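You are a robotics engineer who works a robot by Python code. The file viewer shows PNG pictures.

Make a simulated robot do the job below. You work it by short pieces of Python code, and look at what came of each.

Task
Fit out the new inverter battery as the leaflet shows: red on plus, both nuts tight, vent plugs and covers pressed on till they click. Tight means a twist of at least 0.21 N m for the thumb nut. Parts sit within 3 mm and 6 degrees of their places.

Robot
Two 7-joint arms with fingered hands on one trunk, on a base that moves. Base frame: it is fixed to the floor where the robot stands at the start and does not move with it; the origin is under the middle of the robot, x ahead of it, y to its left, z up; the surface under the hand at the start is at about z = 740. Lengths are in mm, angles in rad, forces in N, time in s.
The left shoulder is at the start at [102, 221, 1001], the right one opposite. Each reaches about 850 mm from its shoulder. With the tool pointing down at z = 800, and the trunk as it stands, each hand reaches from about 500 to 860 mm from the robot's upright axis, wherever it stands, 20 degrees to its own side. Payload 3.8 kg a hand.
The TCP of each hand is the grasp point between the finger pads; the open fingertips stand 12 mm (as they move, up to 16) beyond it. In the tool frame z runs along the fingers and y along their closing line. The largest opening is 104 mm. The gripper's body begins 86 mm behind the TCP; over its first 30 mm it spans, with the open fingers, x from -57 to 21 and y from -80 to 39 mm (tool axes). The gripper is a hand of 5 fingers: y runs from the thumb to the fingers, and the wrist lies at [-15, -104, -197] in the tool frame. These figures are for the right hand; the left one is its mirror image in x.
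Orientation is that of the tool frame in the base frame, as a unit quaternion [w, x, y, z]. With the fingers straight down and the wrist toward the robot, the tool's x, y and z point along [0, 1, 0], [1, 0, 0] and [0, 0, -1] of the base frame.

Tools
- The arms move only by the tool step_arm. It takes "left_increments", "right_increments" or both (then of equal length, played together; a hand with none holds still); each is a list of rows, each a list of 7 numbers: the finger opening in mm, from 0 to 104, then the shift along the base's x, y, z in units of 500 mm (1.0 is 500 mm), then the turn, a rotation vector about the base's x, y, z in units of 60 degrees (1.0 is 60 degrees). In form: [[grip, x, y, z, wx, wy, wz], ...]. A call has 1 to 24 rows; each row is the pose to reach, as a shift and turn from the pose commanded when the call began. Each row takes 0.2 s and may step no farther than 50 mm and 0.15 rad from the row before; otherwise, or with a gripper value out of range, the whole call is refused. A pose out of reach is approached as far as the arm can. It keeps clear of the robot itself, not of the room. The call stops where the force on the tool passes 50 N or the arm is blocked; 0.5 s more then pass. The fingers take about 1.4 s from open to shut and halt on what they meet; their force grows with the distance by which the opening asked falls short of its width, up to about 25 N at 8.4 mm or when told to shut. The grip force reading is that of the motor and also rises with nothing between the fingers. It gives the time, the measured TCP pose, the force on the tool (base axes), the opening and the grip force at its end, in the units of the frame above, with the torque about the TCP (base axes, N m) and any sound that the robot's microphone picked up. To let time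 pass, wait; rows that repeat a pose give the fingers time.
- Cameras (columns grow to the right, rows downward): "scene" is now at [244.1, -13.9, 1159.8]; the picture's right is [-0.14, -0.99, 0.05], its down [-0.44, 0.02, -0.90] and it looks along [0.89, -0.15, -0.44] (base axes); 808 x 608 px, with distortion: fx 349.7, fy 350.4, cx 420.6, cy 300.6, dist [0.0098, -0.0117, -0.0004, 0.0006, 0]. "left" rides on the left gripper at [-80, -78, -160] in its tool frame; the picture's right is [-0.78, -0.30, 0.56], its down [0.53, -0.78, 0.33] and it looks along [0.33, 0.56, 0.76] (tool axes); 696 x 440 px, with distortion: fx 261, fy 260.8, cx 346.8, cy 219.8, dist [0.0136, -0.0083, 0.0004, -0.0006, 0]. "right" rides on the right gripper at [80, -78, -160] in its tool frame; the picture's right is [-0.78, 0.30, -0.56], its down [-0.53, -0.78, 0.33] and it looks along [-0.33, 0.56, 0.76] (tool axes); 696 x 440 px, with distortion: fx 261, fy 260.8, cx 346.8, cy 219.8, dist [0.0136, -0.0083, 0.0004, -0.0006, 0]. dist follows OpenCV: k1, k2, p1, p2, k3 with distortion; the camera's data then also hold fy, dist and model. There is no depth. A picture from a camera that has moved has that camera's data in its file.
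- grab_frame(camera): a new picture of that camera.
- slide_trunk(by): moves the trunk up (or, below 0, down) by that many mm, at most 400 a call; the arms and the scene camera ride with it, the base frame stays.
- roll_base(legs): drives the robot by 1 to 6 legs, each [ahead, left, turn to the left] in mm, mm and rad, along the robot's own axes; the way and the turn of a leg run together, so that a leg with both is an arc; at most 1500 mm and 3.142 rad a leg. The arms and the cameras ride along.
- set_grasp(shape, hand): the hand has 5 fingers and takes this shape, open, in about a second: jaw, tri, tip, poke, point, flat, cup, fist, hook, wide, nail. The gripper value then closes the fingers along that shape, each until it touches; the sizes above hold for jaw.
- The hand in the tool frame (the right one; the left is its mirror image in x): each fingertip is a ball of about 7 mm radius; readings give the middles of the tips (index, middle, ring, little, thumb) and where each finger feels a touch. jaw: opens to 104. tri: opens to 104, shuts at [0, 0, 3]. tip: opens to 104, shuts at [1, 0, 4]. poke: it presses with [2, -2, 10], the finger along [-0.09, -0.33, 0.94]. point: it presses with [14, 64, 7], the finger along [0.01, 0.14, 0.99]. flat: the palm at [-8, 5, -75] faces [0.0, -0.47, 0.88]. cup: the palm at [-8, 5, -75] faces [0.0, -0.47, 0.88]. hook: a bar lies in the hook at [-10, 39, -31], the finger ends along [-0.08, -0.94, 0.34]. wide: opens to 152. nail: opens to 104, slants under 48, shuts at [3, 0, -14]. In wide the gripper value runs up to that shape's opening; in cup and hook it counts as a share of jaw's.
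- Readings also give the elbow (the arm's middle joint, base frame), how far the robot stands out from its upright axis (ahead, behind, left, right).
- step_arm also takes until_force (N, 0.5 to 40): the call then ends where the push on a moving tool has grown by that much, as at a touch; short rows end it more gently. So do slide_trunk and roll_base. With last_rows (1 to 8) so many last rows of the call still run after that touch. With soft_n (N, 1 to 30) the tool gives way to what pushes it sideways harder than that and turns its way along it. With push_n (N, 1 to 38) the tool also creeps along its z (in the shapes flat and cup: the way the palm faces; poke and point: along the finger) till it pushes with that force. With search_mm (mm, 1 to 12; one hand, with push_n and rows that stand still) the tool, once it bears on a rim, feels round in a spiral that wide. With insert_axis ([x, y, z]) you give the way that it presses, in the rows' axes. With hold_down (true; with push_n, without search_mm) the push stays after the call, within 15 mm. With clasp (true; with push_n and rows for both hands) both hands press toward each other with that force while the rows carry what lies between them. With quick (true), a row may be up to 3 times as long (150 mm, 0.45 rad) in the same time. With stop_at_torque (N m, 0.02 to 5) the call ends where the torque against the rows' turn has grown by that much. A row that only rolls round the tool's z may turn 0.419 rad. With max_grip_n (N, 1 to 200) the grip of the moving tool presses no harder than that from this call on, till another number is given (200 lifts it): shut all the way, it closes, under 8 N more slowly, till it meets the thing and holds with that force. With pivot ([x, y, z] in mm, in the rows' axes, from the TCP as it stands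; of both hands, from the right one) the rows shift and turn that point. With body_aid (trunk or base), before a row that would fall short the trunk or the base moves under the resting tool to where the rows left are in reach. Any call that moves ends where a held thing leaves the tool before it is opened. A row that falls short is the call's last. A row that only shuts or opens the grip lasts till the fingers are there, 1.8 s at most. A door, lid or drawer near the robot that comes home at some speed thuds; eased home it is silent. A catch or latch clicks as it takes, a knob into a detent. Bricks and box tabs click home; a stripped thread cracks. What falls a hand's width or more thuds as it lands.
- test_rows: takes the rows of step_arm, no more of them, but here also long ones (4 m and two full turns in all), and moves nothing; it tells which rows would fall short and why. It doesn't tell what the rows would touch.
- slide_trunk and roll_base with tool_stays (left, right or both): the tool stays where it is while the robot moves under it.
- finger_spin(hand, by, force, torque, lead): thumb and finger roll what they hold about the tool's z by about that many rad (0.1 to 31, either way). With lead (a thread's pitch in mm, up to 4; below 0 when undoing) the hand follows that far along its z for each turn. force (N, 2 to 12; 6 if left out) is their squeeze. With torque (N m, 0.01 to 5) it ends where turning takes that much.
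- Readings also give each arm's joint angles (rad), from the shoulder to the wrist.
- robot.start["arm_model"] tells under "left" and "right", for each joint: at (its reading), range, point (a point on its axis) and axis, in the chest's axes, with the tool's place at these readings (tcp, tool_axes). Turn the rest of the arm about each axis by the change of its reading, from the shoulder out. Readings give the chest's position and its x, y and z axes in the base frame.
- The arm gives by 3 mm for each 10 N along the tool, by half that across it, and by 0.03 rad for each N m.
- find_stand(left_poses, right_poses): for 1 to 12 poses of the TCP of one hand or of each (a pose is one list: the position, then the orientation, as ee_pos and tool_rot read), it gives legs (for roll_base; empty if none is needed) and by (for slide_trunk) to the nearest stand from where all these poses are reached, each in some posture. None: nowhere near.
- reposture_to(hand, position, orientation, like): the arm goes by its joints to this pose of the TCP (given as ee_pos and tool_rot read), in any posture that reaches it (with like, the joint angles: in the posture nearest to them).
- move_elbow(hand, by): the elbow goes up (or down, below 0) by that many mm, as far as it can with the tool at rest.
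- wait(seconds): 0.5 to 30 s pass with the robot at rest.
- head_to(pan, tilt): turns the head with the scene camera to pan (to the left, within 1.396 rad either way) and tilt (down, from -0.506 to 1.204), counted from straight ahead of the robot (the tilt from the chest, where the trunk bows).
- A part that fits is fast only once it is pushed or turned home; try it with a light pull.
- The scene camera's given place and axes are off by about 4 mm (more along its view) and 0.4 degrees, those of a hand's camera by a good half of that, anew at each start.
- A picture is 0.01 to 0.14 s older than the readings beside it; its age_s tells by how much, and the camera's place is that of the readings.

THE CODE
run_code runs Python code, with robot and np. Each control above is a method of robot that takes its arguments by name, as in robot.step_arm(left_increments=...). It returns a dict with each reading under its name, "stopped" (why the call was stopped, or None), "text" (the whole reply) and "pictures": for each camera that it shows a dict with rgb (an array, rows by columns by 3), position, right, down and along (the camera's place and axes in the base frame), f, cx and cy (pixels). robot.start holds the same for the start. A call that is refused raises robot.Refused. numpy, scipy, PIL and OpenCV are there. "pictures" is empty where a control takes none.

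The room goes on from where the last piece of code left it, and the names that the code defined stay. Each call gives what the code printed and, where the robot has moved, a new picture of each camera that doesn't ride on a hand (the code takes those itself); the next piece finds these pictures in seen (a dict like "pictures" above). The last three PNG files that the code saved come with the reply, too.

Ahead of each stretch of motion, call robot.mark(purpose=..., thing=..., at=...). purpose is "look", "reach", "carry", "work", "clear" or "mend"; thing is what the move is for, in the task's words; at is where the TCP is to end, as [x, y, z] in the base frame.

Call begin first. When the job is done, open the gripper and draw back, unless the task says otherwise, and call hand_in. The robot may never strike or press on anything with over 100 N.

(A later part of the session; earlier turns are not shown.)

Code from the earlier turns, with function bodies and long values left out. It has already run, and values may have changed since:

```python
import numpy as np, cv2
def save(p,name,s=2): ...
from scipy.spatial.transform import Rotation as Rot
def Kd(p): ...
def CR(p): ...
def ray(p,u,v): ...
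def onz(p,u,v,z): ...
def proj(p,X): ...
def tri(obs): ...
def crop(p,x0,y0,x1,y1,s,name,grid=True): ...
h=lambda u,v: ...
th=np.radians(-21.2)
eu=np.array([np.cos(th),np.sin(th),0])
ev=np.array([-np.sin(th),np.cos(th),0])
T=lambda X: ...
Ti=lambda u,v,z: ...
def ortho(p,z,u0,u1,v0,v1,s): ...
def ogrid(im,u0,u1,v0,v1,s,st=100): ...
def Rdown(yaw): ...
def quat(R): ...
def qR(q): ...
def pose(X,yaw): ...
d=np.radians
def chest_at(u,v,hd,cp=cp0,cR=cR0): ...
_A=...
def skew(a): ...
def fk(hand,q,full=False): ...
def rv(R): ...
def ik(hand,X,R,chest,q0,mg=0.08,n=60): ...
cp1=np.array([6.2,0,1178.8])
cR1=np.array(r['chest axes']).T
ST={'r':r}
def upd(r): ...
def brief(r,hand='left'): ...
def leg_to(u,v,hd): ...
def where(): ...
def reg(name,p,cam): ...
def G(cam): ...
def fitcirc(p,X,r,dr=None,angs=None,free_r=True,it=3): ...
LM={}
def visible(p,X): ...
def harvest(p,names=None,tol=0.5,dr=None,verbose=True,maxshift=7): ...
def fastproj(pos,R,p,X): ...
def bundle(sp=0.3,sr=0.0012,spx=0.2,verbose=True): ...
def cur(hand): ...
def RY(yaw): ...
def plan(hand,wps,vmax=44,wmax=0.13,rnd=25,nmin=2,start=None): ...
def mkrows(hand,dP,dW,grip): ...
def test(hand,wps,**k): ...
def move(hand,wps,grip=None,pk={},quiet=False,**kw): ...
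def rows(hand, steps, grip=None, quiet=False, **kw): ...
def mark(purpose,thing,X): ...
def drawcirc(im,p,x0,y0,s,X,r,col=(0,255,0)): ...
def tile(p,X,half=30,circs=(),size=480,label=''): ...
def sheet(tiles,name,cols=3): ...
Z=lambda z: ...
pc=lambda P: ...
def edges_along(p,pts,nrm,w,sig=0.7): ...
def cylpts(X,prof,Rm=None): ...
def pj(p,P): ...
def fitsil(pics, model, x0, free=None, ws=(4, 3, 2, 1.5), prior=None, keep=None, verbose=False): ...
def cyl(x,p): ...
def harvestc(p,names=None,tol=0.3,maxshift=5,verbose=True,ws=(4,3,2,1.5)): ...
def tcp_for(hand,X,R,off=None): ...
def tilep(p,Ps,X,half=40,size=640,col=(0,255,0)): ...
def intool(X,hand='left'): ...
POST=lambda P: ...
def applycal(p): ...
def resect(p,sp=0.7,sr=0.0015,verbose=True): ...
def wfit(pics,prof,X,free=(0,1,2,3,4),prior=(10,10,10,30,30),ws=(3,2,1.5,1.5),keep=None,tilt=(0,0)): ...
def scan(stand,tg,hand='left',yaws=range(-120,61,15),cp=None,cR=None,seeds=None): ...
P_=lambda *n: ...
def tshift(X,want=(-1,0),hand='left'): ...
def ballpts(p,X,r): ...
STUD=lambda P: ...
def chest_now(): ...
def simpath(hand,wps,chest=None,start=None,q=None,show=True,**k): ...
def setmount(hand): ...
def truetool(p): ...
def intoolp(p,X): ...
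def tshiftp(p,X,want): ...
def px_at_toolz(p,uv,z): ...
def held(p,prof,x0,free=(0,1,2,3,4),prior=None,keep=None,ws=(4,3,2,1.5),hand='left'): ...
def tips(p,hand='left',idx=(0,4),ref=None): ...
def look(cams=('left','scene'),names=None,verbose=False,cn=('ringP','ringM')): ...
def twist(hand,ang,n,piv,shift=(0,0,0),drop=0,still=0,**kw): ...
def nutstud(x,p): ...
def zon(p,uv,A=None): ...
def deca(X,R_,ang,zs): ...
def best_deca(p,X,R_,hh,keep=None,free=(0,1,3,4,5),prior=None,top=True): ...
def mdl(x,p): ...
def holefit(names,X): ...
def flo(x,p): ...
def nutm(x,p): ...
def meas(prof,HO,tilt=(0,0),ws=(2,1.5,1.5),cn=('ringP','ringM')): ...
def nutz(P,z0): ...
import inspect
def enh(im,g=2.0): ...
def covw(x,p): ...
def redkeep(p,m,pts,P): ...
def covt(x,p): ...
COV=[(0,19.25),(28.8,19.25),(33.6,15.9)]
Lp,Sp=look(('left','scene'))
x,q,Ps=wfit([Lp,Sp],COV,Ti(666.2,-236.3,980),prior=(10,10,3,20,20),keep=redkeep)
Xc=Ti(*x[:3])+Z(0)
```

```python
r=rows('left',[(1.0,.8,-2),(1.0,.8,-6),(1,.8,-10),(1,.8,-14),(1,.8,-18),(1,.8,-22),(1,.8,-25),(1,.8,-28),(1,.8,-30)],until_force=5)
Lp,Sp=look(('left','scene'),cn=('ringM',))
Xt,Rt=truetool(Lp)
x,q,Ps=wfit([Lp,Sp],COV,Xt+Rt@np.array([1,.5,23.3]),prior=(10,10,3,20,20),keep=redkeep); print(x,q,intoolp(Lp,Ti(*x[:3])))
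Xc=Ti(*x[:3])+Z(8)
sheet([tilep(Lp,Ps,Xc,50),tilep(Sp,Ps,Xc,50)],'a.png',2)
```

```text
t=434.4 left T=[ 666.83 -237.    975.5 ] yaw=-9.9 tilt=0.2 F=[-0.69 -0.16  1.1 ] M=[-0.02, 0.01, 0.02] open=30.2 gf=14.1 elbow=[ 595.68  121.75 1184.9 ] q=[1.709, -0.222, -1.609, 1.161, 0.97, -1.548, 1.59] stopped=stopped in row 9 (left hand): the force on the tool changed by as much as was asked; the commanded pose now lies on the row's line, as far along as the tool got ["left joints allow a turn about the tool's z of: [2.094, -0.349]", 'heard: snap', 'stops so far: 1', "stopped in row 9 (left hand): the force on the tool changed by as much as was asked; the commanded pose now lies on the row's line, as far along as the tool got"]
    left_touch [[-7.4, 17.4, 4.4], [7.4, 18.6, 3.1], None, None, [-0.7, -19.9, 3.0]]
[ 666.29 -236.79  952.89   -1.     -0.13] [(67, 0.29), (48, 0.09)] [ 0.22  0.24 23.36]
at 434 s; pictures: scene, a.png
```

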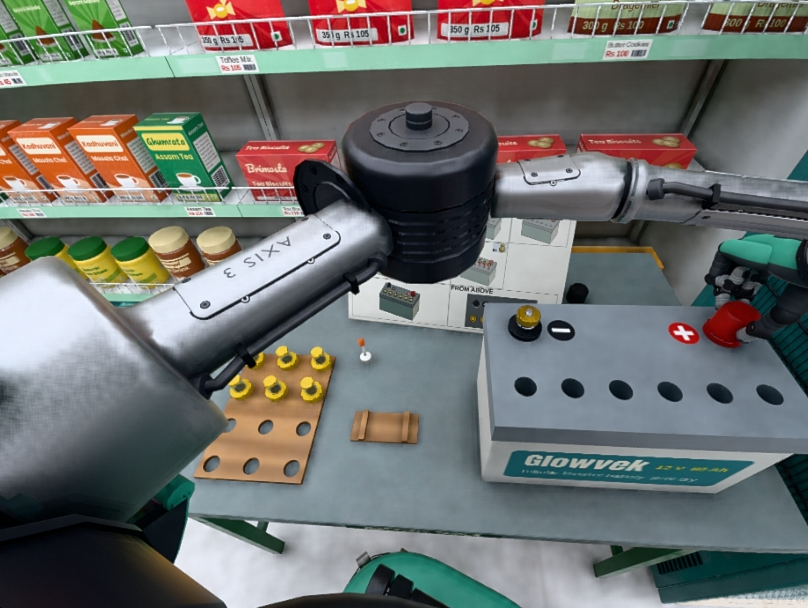

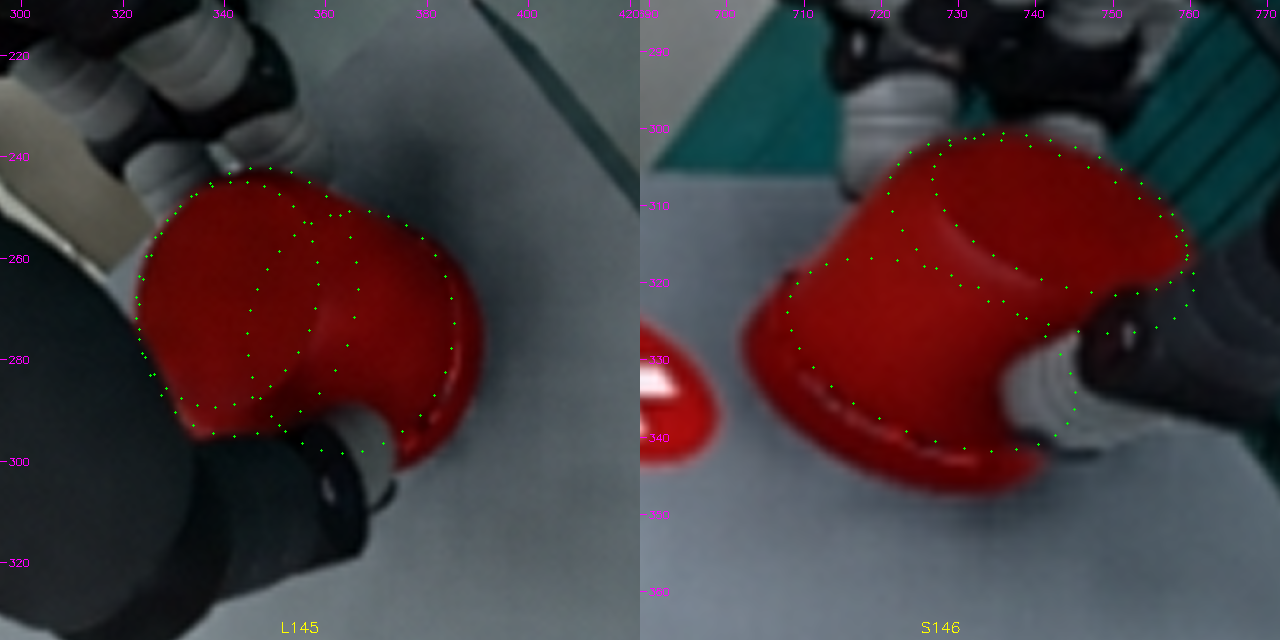

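```python
mark('work','red cover',cur('left')[0])
r=rows('left',[(0,0,-1.2),(0,0,-2.4),(0,0,-2.4)])
r=rows('left',[(0,0,2.0),(0,0,3.4),(0,0,3.4),(0,0,3.4)])
Lp,Sp=look(('left','scene'),cn=('ringM',))
x,q,Ps=wfit([Lp,Sp],COV,Ti(*x[:3]),prior=(10,10,3,20,20),keep=redkeep); print(x,q,intoolp(Lp,Ti(*x[:3])))
print([l for l in r['text'].split('\n') if 'force' in l])
```

```text
t=435.1 left T=[ 666.65 -237.07  975.3 ] yaw=-9.7 tilt=0.1 F=[0.72 0.92 3.2 ] M=[-0.03, -0.03, 0.01] open=30.4 gf=14.5 elbow=[ 595.92  123.35 1179.2 ] q=[1.709, -0.223, -1.609, 1.161, 0.969, -1.548, 1.592] stopped=None ["left joints allow a turn about the tool's z of: [2.094, -0.349]", 'stops so far: 1']
    left_touch [[-6.4, 17.0, 4.4], [6.7, 17.8, 3.2], None, None, [-0.6, -18.6, 2.2]]
t=436.0 left T=[ 666.55 -237.1   975.9 ] yaw=-9.7 tilt=0.3 F=[ 1.55  1.25 -2.7 ] M=[-0.03, -0.01, 0.0] open=30.2 gf=14.2 elbow=[ 591.47  123.23 1179.8 ] q=[1.71, -0.222, -1.607, 1.162, 0.969, -1.552, 1.59] stopped=None ["left joints allow a turn about the tool's z of: [2.094, -0.349]", 'stops so far: 1']
    left_touch [[-6.9, 16.2, 4.3], [7.7, 17.2, 3.5], None, None, [-1.3, -18.9, 2.7]]
[ 666.43 -236.96  952.7    -1.36   -0.39] [(66, 0.23), (49, 0.11)] [ 0.12  0.61 23.83]
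['left_contact_force: [1.9, 0.6, -2.7]', 'left_mean force: [1.65, -0.41, -2.88]', 'left_grip_force: 14.2', 'right_contact_force: [-0.1, -0.1, -0.3]', 'right_mean force: [0.07, -0.44, 0.14]', 'right_grip_force: 0.0']
at 436 s; pictures: scene
```

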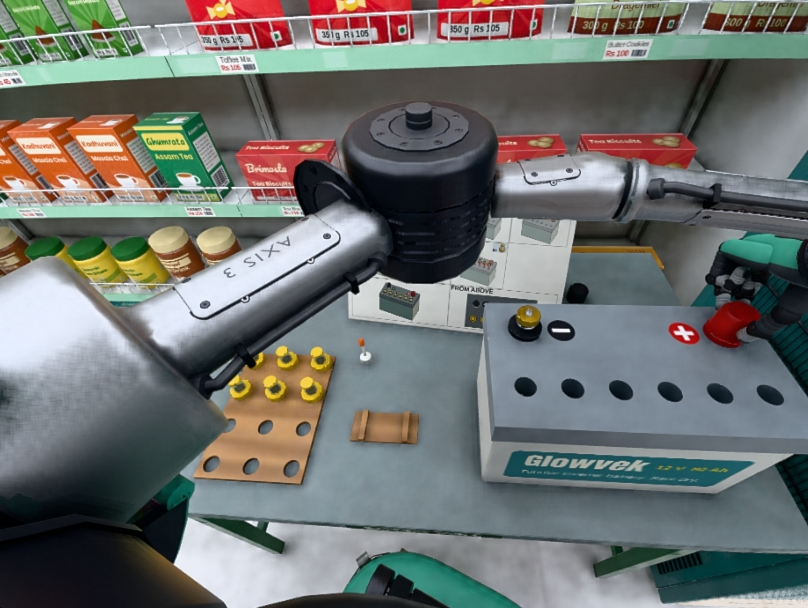

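```python
from scipy.spatial import ConvexHull
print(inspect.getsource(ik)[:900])
def hullsd(V):
    E=ConvexHull(np.array(V,float)).equations
    return lambda P:(P@E[:,:3].T+E[:,3]).max(1)
def boxsd(lo,hi):
    lo=np.array(lo,float);hi=np.array(hi,float)
    def f(P):
        q=np.maximum(lo-P,P-hi); return np.linalg.norm(np.maximum(q,0),axis=1)+np.minimum(q.max(1),0)
    return f
def cylsd(u,v,r,z1,z0=700):
    def f(P):
        q=np.stack([np.hypot(P[:,0]-u,P[:,1]-v)-r,np.maximum(P[:,2]-z1,z0-P[:,2])],1); return np.linalg.norm(np.maximum(q,0),axis=1)+np.minimum(q.max(1),0)
    return f
OBST={'table':boxsd((475,-378,700),(1070,650,740)),'batt':boxsd((535,-288,740),(714,56,944.5)),'plus':cylsd(666.3,-236.5,22,987),'minus':cylsd(666.7,3.6,22,987),
 'leaf':hullsd([(846,310,740),(799,-106,740),(1000,292,1004),(945,-121,1004),(1030,292,740),(1000,-125,740)]),'cooler':boxsd((468,-1200,0),(1300,-470,2000)),'shelf':boxsd((1130,-470,0),(1600,1500,2000)),
 'blackcover':cylsd(915.3,-171.9,19.3,774)}
FP={'f1':(744.6,256.5),'f2':(873.5,491.4),'f3':(1019.9,554.3),'f4':(953,342),'f5':(767.4,-193),'f6':(753.8,-26.7)}
for k,(u,v) in FP.items(): OBST[k]=cylsd(u,v,8,807)
for k in LM:
    if k[0]=='p' and k[1] in '01': t=T(LM[k]); OBST[k]=cylsd(t[0],t[1],14,790)
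print(list(OBST))
# hand spheres, right hand (x mirrored for the left)
HS=np.array([[9,18,0,8],[-9,18,0,8],[0,-18,0,8],[12,32,-25,11],[-9,32,-25,11],[12,32,-55,12],[-9,32,-55,12],[-30,28,-55,12],[-46,25,-60,12],[-30,0,-45,12],[-45,0,-50,12],
 [3,-32,-25,12],[5,-45,-60,16],[3,-45,-95,22],[5,15,-90,20],[-18,15,-90,20],[-40,12,-92,19],[0,-20,-115,26],[-33,-20,-115,26],[-15,-55,-140,38],[-15,-80,-170,38],[-15,-104,-197,48],[80,-78,-160,27],[75,-90,-178,27],[35,-95,-180,20]],float)
def Tm(P): return np.stack([P@eu,P@ev,P[:,2]],1)
def clear(hand,X,R,pts=None,skip=(),n=3):
    S=HS.copy()
    if hand=='left': S[:,0]*=-1
    P=X+S[:,:3]@R.T; rr=S[:,3]; nm=['tip']*3+['fing']*8+['thumb']*3+['palm']*6+['neck','wrist','cam','cam','brk']
    if pts is not None:
        for a,b,r_,s in ((1,3,55,'upper'),(3,5,45,'fore'),(5,6,48,'w')):
            tt=np.linspace(0,1,10)[:,None]; P=np.vstack([P,pts[a]*(1-tt)+pts[b]*tt]); rr=np.r_[rr,[r_]*10]; nm+=[s]*10
    P=Tm(P); out=[]
    for k,f in OBST.items():
        if k in skip: continue
        dd=f(P)-rr; i=dd.argmin(); out.append((round(float(dd[i])),k,nm[i]))
    return sorted(out)[:n]
def RT(yaw,roll=0,pitch=0): return RY(yaw)@Rot.from_rotvec([0,d(roll),0]).as_matrix()@Rot.from_rotvec([d(pitch),0,0]).as_matrix()
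for yaw in (-20,-10,0,10,20,30): print('cover right',yaw,clear('right',Ti(915.3,-171.9,762.5),RY(yaw),skip=('table','blackcover')))
for k in ('f5','f6'):
  for yaw in (-90,-105,-120,-135):
    for roll in (0,-10,-20):
        R=RT(yaw,roll); print(k,yaw,roll,'lean',np.round(T(-R[:,2]),2),clear('left',Ti(*FP[k],803),R,skip=('table',k,'blackcover'),n=2))
```

```text
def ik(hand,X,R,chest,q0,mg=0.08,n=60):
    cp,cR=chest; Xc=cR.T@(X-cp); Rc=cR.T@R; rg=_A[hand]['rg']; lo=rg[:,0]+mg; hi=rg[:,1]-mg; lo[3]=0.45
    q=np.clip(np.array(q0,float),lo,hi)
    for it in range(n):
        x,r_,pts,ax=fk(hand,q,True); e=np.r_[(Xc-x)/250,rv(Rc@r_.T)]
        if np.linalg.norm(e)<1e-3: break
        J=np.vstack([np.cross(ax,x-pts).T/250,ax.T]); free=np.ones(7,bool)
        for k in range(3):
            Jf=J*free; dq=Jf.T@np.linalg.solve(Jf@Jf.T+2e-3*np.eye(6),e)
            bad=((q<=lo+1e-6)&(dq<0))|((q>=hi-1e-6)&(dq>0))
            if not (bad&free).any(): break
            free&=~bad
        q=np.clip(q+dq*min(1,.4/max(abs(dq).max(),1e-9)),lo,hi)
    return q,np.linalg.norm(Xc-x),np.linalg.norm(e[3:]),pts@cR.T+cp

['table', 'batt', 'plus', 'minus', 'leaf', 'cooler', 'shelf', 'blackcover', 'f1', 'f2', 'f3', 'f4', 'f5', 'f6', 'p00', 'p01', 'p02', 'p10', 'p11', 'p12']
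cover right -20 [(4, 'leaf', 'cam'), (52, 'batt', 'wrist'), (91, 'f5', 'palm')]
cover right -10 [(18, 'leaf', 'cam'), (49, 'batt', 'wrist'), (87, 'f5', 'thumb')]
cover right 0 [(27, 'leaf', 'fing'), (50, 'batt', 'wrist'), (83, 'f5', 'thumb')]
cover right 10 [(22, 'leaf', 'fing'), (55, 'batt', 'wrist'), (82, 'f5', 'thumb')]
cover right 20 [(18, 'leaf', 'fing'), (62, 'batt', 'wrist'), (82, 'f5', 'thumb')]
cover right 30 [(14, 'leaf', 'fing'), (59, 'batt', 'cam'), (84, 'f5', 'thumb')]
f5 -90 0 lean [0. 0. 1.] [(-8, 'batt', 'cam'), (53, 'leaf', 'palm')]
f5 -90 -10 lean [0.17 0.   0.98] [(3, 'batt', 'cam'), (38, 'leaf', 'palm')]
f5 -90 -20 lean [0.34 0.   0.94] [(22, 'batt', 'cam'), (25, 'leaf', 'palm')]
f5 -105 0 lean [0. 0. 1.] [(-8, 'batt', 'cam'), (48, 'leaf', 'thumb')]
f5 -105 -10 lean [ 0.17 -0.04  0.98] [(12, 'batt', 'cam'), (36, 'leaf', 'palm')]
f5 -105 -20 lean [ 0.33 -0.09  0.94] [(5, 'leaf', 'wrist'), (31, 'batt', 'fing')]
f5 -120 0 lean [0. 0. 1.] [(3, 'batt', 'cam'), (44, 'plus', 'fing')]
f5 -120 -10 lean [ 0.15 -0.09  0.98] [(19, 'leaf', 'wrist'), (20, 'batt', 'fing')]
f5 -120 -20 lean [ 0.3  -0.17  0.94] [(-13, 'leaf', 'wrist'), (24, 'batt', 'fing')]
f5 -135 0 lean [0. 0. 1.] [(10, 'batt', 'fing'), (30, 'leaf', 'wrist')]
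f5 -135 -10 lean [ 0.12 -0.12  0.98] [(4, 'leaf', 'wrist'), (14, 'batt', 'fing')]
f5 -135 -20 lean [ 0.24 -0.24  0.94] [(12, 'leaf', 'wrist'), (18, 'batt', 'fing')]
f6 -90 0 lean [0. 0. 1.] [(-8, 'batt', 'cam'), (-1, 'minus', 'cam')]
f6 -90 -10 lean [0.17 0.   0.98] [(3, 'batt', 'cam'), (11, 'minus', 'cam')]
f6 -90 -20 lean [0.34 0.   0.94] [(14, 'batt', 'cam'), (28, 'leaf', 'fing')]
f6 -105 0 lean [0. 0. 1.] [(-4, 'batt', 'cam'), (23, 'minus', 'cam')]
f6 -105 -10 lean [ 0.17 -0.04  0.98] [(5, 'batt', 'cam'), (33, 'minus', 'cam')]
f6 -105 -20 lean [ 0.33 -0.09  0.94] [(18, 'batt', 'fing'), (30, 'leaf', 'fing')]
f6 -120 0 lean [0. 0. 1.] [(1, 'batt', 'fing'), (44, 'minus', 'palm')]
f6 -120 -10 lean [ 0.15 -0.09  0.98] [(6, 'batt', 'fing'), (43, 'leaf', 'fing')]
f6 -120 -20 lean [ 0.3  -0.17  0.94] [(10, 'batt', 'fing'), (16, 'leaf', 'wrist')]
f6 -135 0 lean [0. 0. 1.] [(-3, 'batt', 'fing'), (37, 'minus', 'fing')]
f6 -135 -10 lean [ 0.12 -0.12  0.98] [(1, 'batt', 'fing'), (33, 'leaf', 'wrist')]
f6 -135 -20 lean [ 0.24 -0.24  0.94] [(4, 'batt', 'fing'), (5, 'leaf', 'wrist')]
at 436 s; pictures: none, as the robot has not moved
```

```python
def sols(hand,X,R,stand,n=14,skip=(),seed=0,q_extra=()):
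    ch=chest_at(stand[0],stand[1],th+d(stand[2]),cp1,cR1); rs=np.random.RandomState(seed); rg=_A[hand]['rg']; out=[]
    seeds=list(q_extra)+[rg[:,0]+(rg[:,1]-rg[:,0])*rs.rand(7) for i in range(n)]
    for s in seeds:
        q,e,er,pts=ik(hand,X,R,ch,s,mg=0.1)
        if e<1.5 and er<.01: out.append((clear(hand,X,R,pts,skip=skip,n=2),q,T(pts[3])))
    return sorted(out,key=lambda o:-o[0][0][0])
qr=np.array(ST['r']['right_joint angles']); ql=np.array(ST['r']['left_joint angles'])
print(_A['right']['rg'].T, _A['left']['rg'].T)
for st in [(250,45,10),(250,60,0),(250,80,10),(250,114,10)]:
    print('stand',st)
    for nm,X,R,sk in [('cover',Ti(915.3,-171.9,762.5),RY(5),('table','blackcover')),('minus0',Ti(666.7,3.6,976),RY(5),('minus','batt')),('minus30',Ti(666.7,3.6,976),RY(30),('minus','batt')),
        ('f5',Ti(*FP['f5'],803),RT(90,20),('table','f5','blackcover')),('f6',Ti(*FP['f6'],803),RT(95,20),('table','f6','blackcover')),('h6',Ti(584,-246,1000),RT(90,20),('batt',)),('h5',Ti(584,-194,1000),RT(90,20),('batt',)),('h4',Ti(584,-142,1000),RT(90,20),('batt',))]:
        s=sols('right',X,R,st,skip=sk,q_extra=[qr],n=8)
        print('  ',nm,len(s),s[0] if s else None)
```

```text
[[-1.15 -0.4  -2.57  0.03 -2.86 -2.01 -3.  ]
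 [ 2.97  2.57  2.57  2.51  2.86  2.01  3.  ]] [[-1.15 -0.4  -2.57  0.03 -2.86 -2.01 -3.  ]
 [ 2.97  2.57  2.57  2.51  2.86  2.01  3.  ]]
stand (250, 45, 10)
   cover 5 ([(13, 'plus', 'fore'), (25, 'leaf', 'fing')], array([ 1.65,  0.84, -2.2 ,  1.32, -2.15,  0.47, -2.03]), array([ 577.34, -325.98, 1150.09]))
   minus0 0 None
   minus30 0 None
   f5 3 ([(22, 'batt', 'cam'), (30, 'plus', 'fore')], array([ 1.44, -0.15,  1.79,  1.06,  1.92,  1.91,  0.91]), array([ 609.09, -102.06, 1096.28]))
   f6 3 ([(18, 'batt', 'cam'), (28, 'leaf', 'w')], array([ 1.75,  0.58, -2.33,  1.19, -0.32,  1.03,  1.73]), array([ 610.45, -261.2 , 1170.27]))
   h6 3 ([(33, 'plus', 'fing'), (72, 'cooler', 'w')], array([ 2.21, -0.3 ,  2.01,  2.02, -2.09, -1.85, -2.79]), array([ 573.4 ,  -61.07, 1307.57]))
   h5 3 ([(40, 'plus', 'fing'), (124, 'cooler', 'w')], array([ 2.51, -0.28,  2.31,  2.11, -2.17, -1.62, -2.58]), array([ 527.92,  -68.8 , 1372.06]))
   h4 3 ([(18, 'cooler', 'upper'), (74, 'plus', 'thumb')], array([ 0.18,  1.12,  0.15,  2.17,  1.99, -1.72, -0.55]), array([ 415.55, -418.83, 1052.61]))
stand (250, 60, 0)
   cover 5 ([(10, 'plus', 'fore'), (25, 'leaf', 'fing')], array([ 1.67,  0.52, -2.31,  1.09, -1.81,  0.37, -2.25]), array([ 559.92, -286.38, 1150.82]))
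   minus0 5 ([(152, 'cooler', 'upper'), (166, 'plus', 'fing')], array([ 2.6 ,  0.42, -2.4 ,  2.32, -1.93,  0.83, -1.28]), array([ 479.36, -262.92, 1379.42]))
   minus30 5 ([(99, 'cooler', 'upper'), (107, 'plus', 'fore')], array([ 0.8 ,  0.62, -0.7 ,  2.32, -2.4 ,  1.65, -2.56]), array([ 470.69, -315.96,  997.05]))
   f5 3 ([(16, 'plus', 'fore'), (22, 'batt', 'cam')], array([ 1.44, -0.14,  1.79,  0.72, -1.23, -1.84, -2.07]), array([ 578.09, -147.6 , 1096.17]))
   f6 3 ([(18, 'batt', 'cam'), (28, 'leaf', 'w')], array([ 1.67,  0.3 , -2.32,  0.92, -0.26,  1.17,  1.67]), array([ 580.57, -227.23, 1151.41]))
   h6 3 ([(33, 'plus', 'fing'), (72, 'cooler', 'w')], array([ 2.37, -0.3 ,  2.29,  1.87, -2.17, -1.73, -2.61]), array([ 528.83,  -97.59, 1340.92]))
   h5 2 ([(31, 'cooler', 'fore'), (40, 'plus', 'fing')], array([-0.37,  1.95,  0.34,  1.96,  2.57, -1.3 , -1.15]), array([ 375.17, -428.73, 1264.95]))
   h4 3 ([(34, 'cooler', 'upper'), (74, 'plus', 'thumb')], array([ 0.7 ,  1.04, -0.4 ,  2.03,  1.98, -1.73, -0.6 ]), array([ 405.2 , -407.61, 1058.93]))
stand (250, 80, 10)
   cover 5 ([(8, 'plus', 'fore'), (25, 'batt', 'fore')], array([ 1.6 ,  0.92, -2.11,  1.3 , -2.09,  0.45, -2.19]), array([ 562.87, -309.71, 1141.89]))
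   minus0 0 None
   minus30 0 None
   f5 3 ([(22, 'batt', 'cam'), (32, 'plus', 'fore')], array([ 1.44, -0.04,  1.82,  0.98,  1.87,  1.91,  0.88]), array([ 614.44,  -96.26, 1097.35]))
   f6 5 ([(18, 'batt', 'cam'), (28, 'leaf', 'w')], array([ 1.77,  0.65, -2.37,  1.2 , -0.32,  1.07,  1.68]), array([ 603.64, -244.01, 1173.39]))
   h6 3 ([(33, 'plus', 'fing'), (72, 'cooler', 'w')], array([ 2.15, -0.21,  1.94,  1.95, -2.11, -1.88, -2.85]), array([ 588.84,  -51.82, 1295.89]))
   h5 3 ([(40, 'plus', 'fing'), (42, 'cooler', 'fore')], array([ 2.44,  1.81, -2.21,  2.05, -0.94,  1.66,  2.25]), array([ 362.91, -418.48, 1130.39]))
   h4 4 ([(74, 'plus', 'thumb'), (102, 'minus', 'fing')], array([ 2.59, -0.26,  2.4 ,  2.14, -2.19, -1.55, -2.51]), array([ 514.04,  -40.53, 1387.77]))
stand (250, 114, 10)
   cover 6 ([(4, 'plus', 'fore'), (22, 'batt', 'fore')], array([ 1.54,  0.98, -2.03,  1.27, -2.  ,  0.44, -2.36]), array([ 550.12, -289.66, 1135.24]))
   minus0 0 None
   minus30 0 None
   f5 3 ([(22, 'batt', 'cam'), (33, 'plus', 'fore')], array([1.44, 0.06, 1.85, 0.89, 1.83, 1.91, 0.87]), array([ 616.39,  -93.6 , 1097.19]))
   f6 5 ([(18, 'batt', 'cam'), (28, 'leaf', 'w')], array([ 1.78,  0.7 , -2.4 ,  1.2 , -0.32,  1.1 ,  1.63]), array([ 596.67, -225.27, 1175.36]))
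   h6 3 ([(33, 'plus', 'fing'), (51, 'cooler', 'fore')], array([ 1.79,  1.83, -1.64,  1.86, -0.87,  1.74,  1.98]), array([ 338.71, -389.19, 1167.47]))
   h5 3 ([(40, 'plus', 'fing'), (69, 'cooler', 'fore')], array([ 2.32,  1.83, -2.09,  1.99, -0.94,  1.73,  2.17]), array([ 351.53, -385.75, 1132.63]))
   h4 3 ([(74, 'plus', 'thumb'), (75, 'cooler', 'upper')], array([ 2.53,  1.79, -2.31,  2.09, -0.95,  1.63,  2.3 ]), array([ 370.37, -383.47, 1129.46]))
at 436 s; pictures: none, as the robot has not moved
```

```python
def clear(hand,X,R,pts=None,skip=(),n=3):
    S=HS.copy()
    if hand=='left': S[:,0]*=-1
    P=X+S[:,:3]@R.T; rr=S[:,3]; nm=['tip']*3+['fing']*8+['thumb']*3+['palm']*5+['neck','neck','wrist','cam','cam','brk']
    if pts is not None:
        for a,b,r_,s in ((1,3,55,'upper'),(3,5,36,'fore'),(5,6,48,'w')):
            tt=np.linspace(0,1,12)[:,None]; P=np.vstack([P,pts[a]*(1-tt)+pts[b]*tt]); rr=np.r_[rr,[r_]*12]; nm+=[s]*12
    P=Tm(P); out=[]
    for k,f in OBST.items():
        if k in skip: continue
        dd=f(P)-rr; i=dd.argmin(); out.append((round(float(dd[i])),k,nm[i]))
    return sorted(out)[:n]
print(len(HS))
def simc(hand,wps,chest=None,start=None,q=None,skip=(),show=True,**k):
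    chest=chest or chest_now(); X0,R0_=start or cur(hand); dP,dW=plan(hand,wps,start=(X0,R0_),**k)
    q=np.array(ST['r'][hand+'_joint angles']) if q is None else q; best={}; em=0; q4=0
    for i,(a,b) in enumerate(zip(dP,dW)):
        X=X0+a; R=Rot.from_rotvec(b).as_matrix()@R0_
        q,e,er,pts=ik(hand,X,R,chest,q,mg=0.03); em=max(em,e,er*250); q4=max(q4,q[3])
        for c,kk,nm in clear(hand,X,R,pts,skip=skip,n=6):
            if kk not in best or c<best[kk][0]: best[kk]=(c,kk,nm,i)
    if show: print(f'   n={len(dP)} err {em:.1f} q4max {q4:.2f}',sorted(best.values())[:4],'q',np.round(q,2),'elbow',np.round(T(pts[3])))
    return q,(X,R)
def ride(hand,st):
    x,y,h0=ST['r']['robot x, y, heading']; X,R=cur(hand); Rz=Rot.from_euler('z',th+d(st[2])-h0).as_matrix()
    return Ti(st[0],st[1],0)+Rz@(X-[x,y,0]),Rz@R
for st in [(250,114,0),(250,80,0),(250,50,0),(250,114,-8),(250,70,-8),(250,140,5)]:
    ch=chest_at(st[0],st[1],th+d(st[2]),cp1,cR1); s0=ride('right',st); print(st,T(s0[0]))
    for yaw,pit in ((0,0),(0,-10)):
        R=RT(yaw,0,pit)
        q,s1=simc('right',[(Ti(860,-190,1040),R),(Ti(915.3,-171.9,850),R),(Ti(915.3,-171.9,762.5),R)],ch,s0,qr,skip=('table','blackcover'))
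        q,s2=simc('right',[(Ti(905,-175,850),R),(Ti(830,-170,1000),R),(Ti(720,-60,1040),R),(Ti(666.7,3.6,1015),R),(Ti(666.7,3.6,976),R)],ch,s1,q,skip=('table','blackcover','minus'))
print(T(-RT(0,0,-10)[:,2]))
```

```text
25
(250, 114, 0) [ 726.85 -127.04 1363.8 ]
   n=17 err 0.2 q4max 1.69 [(-14, 'plus', 'fore', 16), (12, 'batt', 'fore', 16), (27, 'leaf', 'fing', 14), (67, 'cooler', 'upper', 6)] q [ 1.22  0.71 -1.45  1.07 -2.16  0.67 -2.54] elbow [ 513. -274. 1071.]
   n=14 err 0.0 q4max 2.39 [(-4, 'plus', 'fore', 0), (24, 'batt', 'tip', 13), (28, 'leaf', 'fing', 0), (57, 'cooler', 'upper', 7)] q [ 1.51  0.96 -1.41  2.39 -2.26  1.55 -1.74] elbow [ 484. -330. 1146.]
   n=17 err 0.0 q4max 1.81 [(-39, 'plus', 'fore', 16), (-15, 'batt', 'fore', 16), (28, 'leaf', 'fing', 14), (56, 'cooler', 'upper', 7)] q [ 1.16  0.79 -1.46  1.22 -2.51  0.54 -2.22] elbow [ 493. -294. 1064.]
   n=14 err 3.3 q4max 2.48 [(-23, 'plus', 'fore', 0), (0, 'batt', 'fore', 0), (29, 'leaf', 'fing', 0), (54, 'cooler', 'upper', 6)] q [ 1.48  0.98 -1.46  2.48 -2.5   1.55 -1.66] elbow [ 479. -334. 1139.]
(250, 80, 0) [ 726.85 -161.04 1363.8 ]
   n=16 err 0.0 q4max 1.71 [(-14, 'plus', 'fore', 15), (12, 'batt', 'fore', 15), (27, 'leaf', 'fing', 13), (41, 'cooler', 'upper', 6)] q [ 1.23  0.66 -1.47  1.1  -2.23  0.7  -2.44] elbow [ 520. -297. 1069.]
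   n=14 err 0.0 q4max 2.35 [(-5, 'plus', 'fore', 0), (23, 'batt', 'tip', 13), (28, 'leaf', 'fing', 0), (33, 'cooler', 'upper', 6)] q [ 1.53  0.83 -1.43  2.35 -2.27  1.61 -1.67] elbow [ 513. -336. 1145.]
   n=16 err 0.0 q4max 1.83 [(-40, 'plus', 'fore', 15), (-15, 'batt', 'fore', 15), (28, 'cooler', 'upper', 6), (28, 'leaf', 'fing', 13)] q [ 1.17  0.74 -1.47  1.24 -2.58  0.59 -2.12] elbow [ 502. -317. 1061.]
   n=14 err 0.0 q4max 2.45 [(-24, 'plus', 'fore', 0), (0, 'batt', 'fore', 0), (24, 'cooler', 'upper', 6), (29, 'leaf', 'fing', 0)] q [ 1.47  0.84 -1.47  2.45 -2.53  1.64 -1.61] elbow [ 508. -339. 1132.]
(250, 50, 0) [ 726.85 -191.04 1363.8 ]
   n=16 err 0.0 q4max 1.72 [(-14, 'plus', 'fore', 15), (13, 'batt', 'fore', 15), (19, 'cooler', 'upper', 5), (27, 'leaf', 'fing', 13)] q [ 1.24  0.62 -1.49  1.11 -2.28  0.73 -2.36] elbow [ 528. -316. 1068.]
   n=14 err 0.0 q4max 2.29 [(-4, 'plus', 'fore', 0), (16, 'cooler', 'upper', 6), (24, 'batt', 'tip', 13), (28, 'leaf', 'fing', 0)] q [ 1.55  0.71 -1.45  2.29 -2.28  1.65 -1.62] elbow [ 535. -338. 1145.]
   n=16 err 0.0 q4max 1.84 [(-41, 'plus', 'fore', 15), (-14, 'batt', 'fore', 15), (5, 'cooler', 'upper', 6), (28, 'leaf', 'fing', 13)] q [ 1.18  0.69 -1.49  1.25 -2.63  0.64 -2.06] elbow [ 510. -335. 1059.]
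   n=14 err 0.0 q4max 2.39 [(-25, 'plus', 'fore', 0), (0, 'batt', 'fore', 0), (2, 'cooler', 'upper', 6), (29, 'leaf', 'fing', 0)] q [ 1.49  0.71 -1.49  2.39 -2.52  1.69 -1.56] elbow [ 532. -340. 1132.]
(250, 114, -8) [ 688.67 -191.06 1363.8 ]
   n=17 err 0.1 q4max 1.62 [(-16, 'plus', 'fore', 16), (9, 'batt', 'fore', 16), (27, 'leaf', 'fing', 14), (72, 'cooler', 'upper', 5)] q [ 1.25  0.43 -1.43  0.82 -2.09  0.66 -2.72] elbow [ 503. -241. 1062.]
   n=14 err 0.1 q4max 2.28 [(-6, 'plus', 'fore', 0), (23, 'batt', 'tip', 13), (28, 'leaf', 'fing', 0), (69, 'cooler', 'upper', 7)] q [ 1.53  0.77 -1.43  2.28 -2.26  1.52 -1.8 ] elbow [ 464. -324. 1143.]
   n=17 err 0.0 q4max 1.72 [(-38, 'plus', 'fore', 16), (-18, 'batt', 'fore', 16), (28, 'leaf', 'fing', 14), (56, 'f5', 'w', 16)] q [ 1.2   0.54 -1.46  1.02 -2.41  0.52 -2.4 ] elbow [ 481. -269. 1054.]
   n=14 err 0.0 q4max 2.39 [(-27, 'plus', 'fore', 0), (-3, 'batt', 'fore', 0), (29, 'leaf', 'fing', 0), (65, 'cooler', 'upper', 7)] q [ 1.46  0.81 -1.44  2.39 -2.52  1.52 -1.73] elbow [ 453. -331. 1128.]
(250, 70, -8) [ 688.67 -235.06 1363.8 ]
   n=17 err 0.0 q4max 1.64 [(-17, 'plus', 'fore', 16), (10, 'batt', 'fore', 16), (27, 'leaf', 'fing', 14), (35, 'cooler', 'upper', 4)] q [ 1.26  0.38 -1.47  0.86 -2.18  0.69 -2.58] elbow [ 509. -271. 1062.]
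   n=14 err 0.1 q4max 2.22 [(-8, 'plus', 'fore', 0), (24, 'batt', 'tip', 13), (28, 'leaf', 'fing', 0), (40, 'cooler', 'upper', 6)] q [ 1.55  0.61 -1.46  2.22 -2.28  1.58 -1.72] elbow [ 496. -333. 1144.]
   n=17 err 0.0 q4max 1.75 [(-43, 'plus', 'fore', 16), (-17, 'batt', 'fore', 16), (28, 'cooler', 'upper', 6), (28, 'leaf', 'fing', 14)] q [ 1.21  0.48 -1.49  1.05 -2.51  0.57 -2.26] elbow [ 490. -298. 1052.]
   n=14 err 0.0 q4max 2.32 [(-28, 'plus', 'fore', 0), (-3, 'batt', 'fore', 0), (29, 'leaf', 'fing', 0), (30, 'cooler', 'upper', 6)] q [ 1.49  0.63 -1.49  2.32 -2.53  1.6  -1.65] elbow [ 490. -337. 1129.]
(250, 140, 5) [ 746.05  -58.57 1363.8 ]
   n=17 err 0.2 q4max 1.73 [(-9, 'plus', 'fore', 16), (15, 'batt', 'fore', 16), (27, 'leaf', 'fing', 14), (81, 'f5', 'w', 16)] q [ 1.2   0.89 -1.47  1.16 -2.12  0.62 -2.53] elbow [ 516. -269. 1082.]
   n=14 err 1.6 q4max 2.48 [(0, 'plus', 'fore', 0), (24, 'batt', 'tip', 13), (28, 'leaf', 'fing', 0), (74, 'cooler', 'upper', 7)] q [ 1.5   1.2  -1.39  2.48 -2.23  1.5  -1.77] elbow [ 469. -325. 1155.]
   n=17 err 0.0 q4max 1.85 [(-33, 'plus', 'fore', 16), (-12, 'batt', 'fore', 16), (28, 'leaf', 'fing', 14), (56, 'f5', 'w', 16)] q [ 1.14  0.97 -1.48  1.29 -2.5   0.48 -2.17] elbow [ 497. -285. 1079.]
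   n=14 err 22.1 q4max 2.48 [(-19, 'plus', 'fore', 0), (3, 'batt', 'fore', 0), (29, 'leaf', 'fing', 0), (73, 'f5', 'w', 0)] q [ 1.69  1.16 -1.64  2.48 -2.38  1.45 -1.67] elbow [ 480. -319. 1173.]
[-0.17 -0.    0.98]
at 436 s; pictures: none, as the robot has not moved
```

```python
def elbow_up(hand,X,R,ch,q,by):
    q=np.array(q,float); z0=None
    for i in range(200):
        x,r_,pts,ax=fk(hand,q,True); z=(pts@ch[1].T+ch[0])[3,2]; z0=z if z0 is None else z0
        if (z-z0)*np.sign(by)>=abs(by): break
        J=np.vstack([np.cross(ax,x-pts).T/250,ax.T]); nv=np.linalg.svd(J)[2][-1]
        z2=(fk(hand,q+.01*nv,True)[2]@ch[1].T+ch[0])[3,2]
        if abs(z2-z)<.05: break
        qn,e,er,_=ik(hand,X,R,ch,q+.04*nv*np.sign(z2-z)*np.sign(by),mg=0.05)
        if e>1 or np.abs(qn-q).max()<.005: break
        q=qn
    return q
for st in [(250,114,0),(250,114,5),(250,80,0)]:
    ch=chest_at(st[0],st[1],th+d(st[2]),cp1,cR1); s0=ride('right',st); print(st,T(s0[0]))
    for yaw,pit,up in ((0,0,80),(0,10,0),(0,10,60),(0,15,0),(-8,0,80),(20,0,0),(30,0,0),(30,0,60)):
        R=RT(yaw,0,pit); print('  ',yaw,pit,up)
        q,s1=simc('right',[(Ti(860,-190,1040),R),(Ti(915.3,-171.9,900),R)],ch,s0,qr,skip=('table','blackcover'),show=False)
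        if up: q=elbow_up('right',*s1,ch,q,up)
        q,s1=simc('right',[(Ti(915.3,-171.9,762.5),R)],ch,s1,q,skip=('table','blackcover'))
        q,s2=simc('right',[(Ti(905,-175,850),R),(Ti(830,-170,1000),R),(Ti(720,-60,1040),R),(Ti(666.7,3.6,1015),R),(Ti(666.7,3.6,976),R)],ch,s1,q,skip=('table','blackcover','minus'))
```

```text
', 13), (27, 'plus', 'fore', 0), (68, 'cooler', 'upper', 6)] q [ 2.22  0.82 -2.09  2.38 -2.06  1.31 -1.36] elbow [ 491. -302. 1274.]
   20 0 0
   n=5 err 28.6 q4max 1.27 [(1, 'plus', 'fore', 4), (17, 'leaf', 'fing', 0), (29, 'batt', 'fore', 4), (82, 'f5', 'thumb', 4)] q [ 1.64  0.69 -2.22  1.06 -1.45  0.31 -2.97] elbow [ 517. -289. 1111.]
   n=14 err 24.7 q4max 2.39 [(15, 'plus', 'fore', 0), (19, 'leaf', 'fing', 0), (23, 'batt', 'tip', 13), (57, 'cooler', 'upper', 6)] q [ 2.07  1.06 -1.97  2.39 -2.07  1.06 -2.  ] elbow [ 454. -348. 1227.]
   30 0 0
   n=5 err 59.2 q4max 1.35 [(8, 'plus', 'fore', 4), (13, 'leaf', 'fing', 0), (30, 'batt', 'fore', 4), (84, 'f5', 'thumb', 4)] q [ 1.75  0.73 -2.36  1.14 -1.51  0.22 -2.97] elbow [ 512. -301. 1130.]
   n=14 err 64.4 q4max 2.36 [(15, 'leaf', 'fing', 0), (19, 'plus', 'fore', 0), (23, 'batt', 'tip', 13), (56, 'cooler', 'upper', 5)] q [ 2.05  1.11 -1.96  2.36 -1.98  0.96 -2.25] elbow [ 444. -356. 1220.]
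   30 0 60
   n=5 err 59.2 q4max 1.35 [(8, 'plus', 'fore', 4), (13, 'leaf', 'fing', 0), (30, 'batt', 'fore', 4), (84, 'f5', 'thumb', 4)] q [ 1.75  0.73 -2.36  1.14 -1.51  0.22 -2.97] elbow [ 512. -301. 1130.]
   n=14 err 64.4 q4max 2.36 [(15, 'leaf', 'fing', 0), (19, 'plus', 'fore', 0), (23, 'batt', 'tip', 13), (56, 'cooler', 'upper', 5)] q [ 2.05  1.11 -1.96  2.36 -1.98  0.96 -2.25] elbow [ 444. -356. 1220.]
(250, 114, 5) [ 746.05  -84.57 1363.8 ]
   0 0 80
   n=5 err 0.0 q4max 1.40 [(18, 'plus', 'fore', 4), (27, 'leaf', 'fing', 0), (35, 'batt', 'fore', 4), (81, 'f5', 'w', 4)] q [ 1.66  0.77 -2.25  1.19 -1.96  0.4  -2.17] elbow [ 555. -269. 1150.]
   n=14 err 0.0 q4max 2.46 [(23, 'batt', 'tip', 13), (28, 'leaf', 'fing', 0), (29, 'plus', 'fore', 0), (57, 'cooler', 'upper', 6)] q [ 2.29  1.   -2.17  2.46 -2.1   1.26 -1.5 ] elbow [ 490. -320. 1263.]
   0 10 0
   n=5 err 0.2 q4max 1.21 [(6, 'plus', 'fore', 4), (10, 'leaf', 'cam', 4), (36, 'batt', 'fore', 4), (95, 'f5', 'thumb', 4)] q [ 1.25  0.75 -1.43  0.99 -1.96  0.83 -2.71] elbow [ 543. -260. 1079.]
   n=14 err 0.0 q4max 2.34 [(17, 'plus', 'fore', 0), (20, 'batt', 'tip', 13), (21, 'leaf', 'cam', 0), (64, 'cooler', 'upper', 7)] q [ 1.54  1.05 -1.37  2.34 -2.04  1.57 -1.79] elbow [ 504. -325. 1155.]
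   0 10 60
   n=5 err 0.2 q4max 1.21 [(10, 'leaf', 'cam', 4), (31, 'plus', 'fore', 4), (55, 'batt', 'fore', 4), (95, 'f5', 'thumb', 4)] q [ 1.55  0.71 -2.03  0.99 -1.59  0.63 -2.64] elbow [ 563. -252. 1129.]
   n=14 err 0.1 q4max 2.34 [(20, 'batt', 'tip', 13), (21, 'leaf', 'cam', 0), (43, 'plus', 'fore', 0), (65, 'cooler', 'upper', 7)] q [ 2.16  1.01 -2.01  2.34 -1.89  1.3  -1.68] elbow [ 498. -320. 1245.]
   0 15 0
   n=5 err 0.0 q4max 1.08 [(-1, 'leaf', 'cam', 4), (13, 'plus', 'fore', 4), (45, 'batt', 'fore', 4), (101, 'f5', 'thumb', 4)] q [ 1.27  0.67 -1.4   0.84 -1.88  0.91 -2.82] elbow [ 556. -240. 1078.]
   n=14 err 0.1 q4max 2.27 [(10, 'leaf', 'cam', 0), (19, 'batt', 'tip', 13), (25, 'plus', 'fore', 0), (73, 'cooler', 'upper', 7)] q [ 1.55  1.02 -1.36  2.27 -1.94  1.59 -1.84] elbow [ 510. -321. 1156.]
   -8 0 80
   n=5 err 0.0 q4max 1.42 [(17, 'leaf', 'w', 2), (21, 'plus', 'fore', 4), (35, 'batt', 'fore', 4), (81, 'f5', 'w', 4)] q [ 1.66  0.76 -2.24  1.21 -2.09  0.5  -1.93] elbow [ 558. -265. 1150.]
   n=14 err 0.0 q4max 2.45 [(18, 'leaf', 'w', 0), (23, 'batt', 'tip', 13), (31, 'plus', 'fore', 0), (60, 'cooler', 'upper', 7)] q [ 2.27  0.93 -2.15  2.45 -2.08  1.35 -1.34] elbow [ 503. -306. 1269.]
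   20 0 0
   n=5 err 10.9 q4max 1.35 [(7, 'plus', 'fore', 4), (17, 'leaf', 'fing', 0), (30, 'batt', 'fore', 4), (81, 'f5', 'w', 4)] q [ 1.54  0.85 -2.03  1.15 -1.57  0.36 -2.97] elbow [ 540. -285. 1130.]
   n=14 err 9.4 q4max 2.46 [(19, 'leaf', 'fing', 0), (20, 'plus', 'fore', 0), (23, 'batt', 'tip', 13), (52, 'cooler', 'upper', 6)] q [ 2.11  1.2  -2.01  2.46 -2.09  1.1  -2.  ] elbow [ 462. -353. 1217.]
   30 0 0
   n=5 err 51.5 q4max 1.42 [(13, 'leaf', 'fing', 0), (13, 'plus', 'fore', 4), (33, 'batt', 'fore', 4), (84, 'f5', 'thumb', 4)] q [ 1.79  0.85 -2.41  1.22 -1.51  0.2  -2.97] elbow [ 524. -304. 1138.]
   n=14 err 55.2 q4max 2.43 [(15, 'leaf', 'fing', 0), (23, 'batt', 'tip', 13), (29, 'plus', 'fore', 0), (52, 'cooler', 'upper', 7)] q [ 2.2   1.23 -2.11  2.43 -2.    0.96 -2.23] elbow [ 450. -359. 1221.]
   30 0 60
   n=5 err 51.5 q4max 1.42 [(13, 'leaf', 'fing', 0), (13, 'plus', 'fore', 4), (33, 'batt', 'fore', 4), (84, 'f5', 'thumb', 4)] q [ 1.79  0.85 -2.41  1.22 -1.51  0.2  -2.97] elbow [ 524. -304. 1138.]
   n=14 err 55.2 q4max 2.43 [(15, 'leaf', 'fing', 0), (23, 'batt', 'tip', 13), (29, 'plus', 'fore', 0), (52, 'cooler', 'upper', 7)] q [ 2.2   1.23 -2.11  2.43 -2.    0.96 -2.23] elbow [ 450. -359. 1221.]
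(250, 80, 0) [ 726.85 -161.04 1363.8 ]
   0 0 80
   n=5 err 0.2 q4max 1.32 [(10, 'plus', 'fore', 4), (27, 'leaf', 'fing', 0), (32, 'batt', 'fore', 4), (81, 'f5', 'w', 4)] q [ 1.59  0.59 -2.13  1.1  -1.96  0.47 -2.2 ] elbow [ 549. -284. 1134.]
   n=14 err 0.1 q4max 2.35 [(23, 'batt', 'tip', 13), (23, 'plus', 'fore', 0), (28, 'leaf', 'fing', 0), (40, 'cooler', 'upper', 6)] q [ 2.18  0.75 -2.04  2.35 -2.07  1.26 -1.44] elbow [ 506. -320. 1273.]
   0 10 0
   n=5 err 0.0 q4max 1.11 [(3, 'plus', 'fore', 4), (10, 'leaf', 'cam', 4), (33, 'batt', 'fore', 4), (95, 'f5', 'thumb', 4)] q [ 1.27  0.53 -1.43  0.86 -2.    0.85 -2.7 ] elbow [ 542. -264. 1072.]
   n=14 err 0.1 q4max 2.22 [(14, 'plus', 'fore', 0), (20, 'batt', 'tip', 13), (21, 'leaf', 'cam', 0), (50, 'cooler', 'upper', 7)] q [ 1.56  0.8  -1.41  2.22 -2.06  1.6  -1.76] elbow [ 520. -329. 1152.]
   0 10 60
   n=5 err 0.0 q4max 1.11 [(10, 'leaf', 'cam', 4), (24, 'plus', 'fore', 4), (50, 'batt', 'fore', 4), (95, 'f5', 'thumb', 4)] q [ 1.51  0.51 -1.96  0.86 -1.62  0.68 -2.64] elbow [ 558. -259. 1116.]
   n=14 err 0.1 q4max 2.22 [(20, 'batt', 'tip', 13), (21, 'leaf', 'cam', 0), (37, 'plus', 'fore', 0), (52, 'cooler', 'upper', 7)] q [ 2.11  0.75 -1.95  2.22 -1.85  1.27 -1.62] elbow [ 511. -321. 1261.]
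   0 15 0
   n=5 err 0.1 q4max 0.97 [(-1, 'leaf', 'cam', 4), (11, 'plus', 'fore', 4), (43, 'batt', 'fore', 4), (101, 'f5', 'thumb', 4)] q [ 1.3   0.43 -1.4   0.69 -1.91  0.93 -2.84] elbow [ 554. -238. 1074.]
   n=14 err 0.1 q4max 2.16 [(10, 'leaf', 'cam', 0), (19, 'batt', 'tip', 13), (22, 'plus', 'fore', 0), (59, 'cooler', 'upper', 7)] q [ 1.57  0.78 -1.39  2.16 -1.96  1.61 -1.8 ] elbow [ 524. -325. 1153.]
   -8 0 80
   n=5 err 0.2 q4max 1.34 [(15, 'plus', 'fore', 4), (17, 'leaf', 'w', 2), (32, 'batt', 'fore', 4), (81, 'f5', 'w', 4)] q [ 1.6   0.57 -2.16  1.11 -2.07  0.56 -1.96] elbow [ 553. -277. 1137.]
   n=14 err 0.0 q4max 2.32 [(18, 'leaf', 'w', 0), (23, 'batt', 'tip', 13), (26, 'plus', 'fore', 0), (46, 'cooler', 'upper', 6)] q [ 2.19  0.68 -2.04  2.32 -2.03  1.34 -1.29] elbow [ 515. -304. 1281.]
   20 0 0
   n=5 err 7.8 q4max 1.25 [(4, 'plus', 'fore', 4), (17, 'leaf', 'fing', 0), (28, 'batt', 'fore', 4), (82, 'f5', 'thumb', 4)] q [ 1.51  0.65 -1.98  1.05 -1.57  0.4  -2.97] elbow [ 538. -297. 1119.]
   n=14 err 5.7 q4max 2.36 [(17, 'plus', 'fore', 0), (19, 'leaf', 'fing', 0), (23, 'batt', 'tip', 13), (29, 'cooler', 'upper', 7)] q [ 2.07  0.92 -1.95  2.36 -2.08  1.08 -1.89] elbow [ 484. -356. 1239.]
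   30 0 0
   n=5 err 49.5 q4max 1.33 [(7, 'plus', 'fore', 4), (13, 'leaf', 'fing', 0), (29, 'batt', 'fore', 4), (68, 'cooler', 'upper', 0)] q [ 1.7   0.68 -2.28  1.13 -1.51  0.26 -2.97] elbow [ 521. -320. 1118.]
   n=14 err 49.4 q4max 2.34 [(15, 'leaf', 'fing', 0), (23, 'batt', 'tip', 13), (26, 'cooler', 'upper', 7), (26, 'plus', 'fore', 0)] q [ 1.96  0.99 -1.85  2.34 -2.03  1.02 -2.15] elbow [ 475. -370. 1216.]
   30 0 60
   n=5 err 49.5 q4max 1.33 [(7, 'plus', 'fore', 4), (13, 'leaf', 'fing', 0), (29, 'batt', 'fore', 4), (68, 'cooler', 'upper', 0)] q [ 1.7   0.68 -2.28  1.13 -1.51  0.26 -2.97] elbow [ 521. -320. 1118.]
   n=14 err 49.4 q4max 2.34 [(15, 'leaf', 'fing', 0), (23, 'batt', 'tip', 13), (26, 'cooler', 'upper', 7), (26, 'plus', 'fore', 0)] q [ 1.96  0.99 -1.85  2.34 -2.03  1.02 -2.15] elbow [ 475. -370. 1216.]
at 436 s; pictures: none, as the robot has not moved
```

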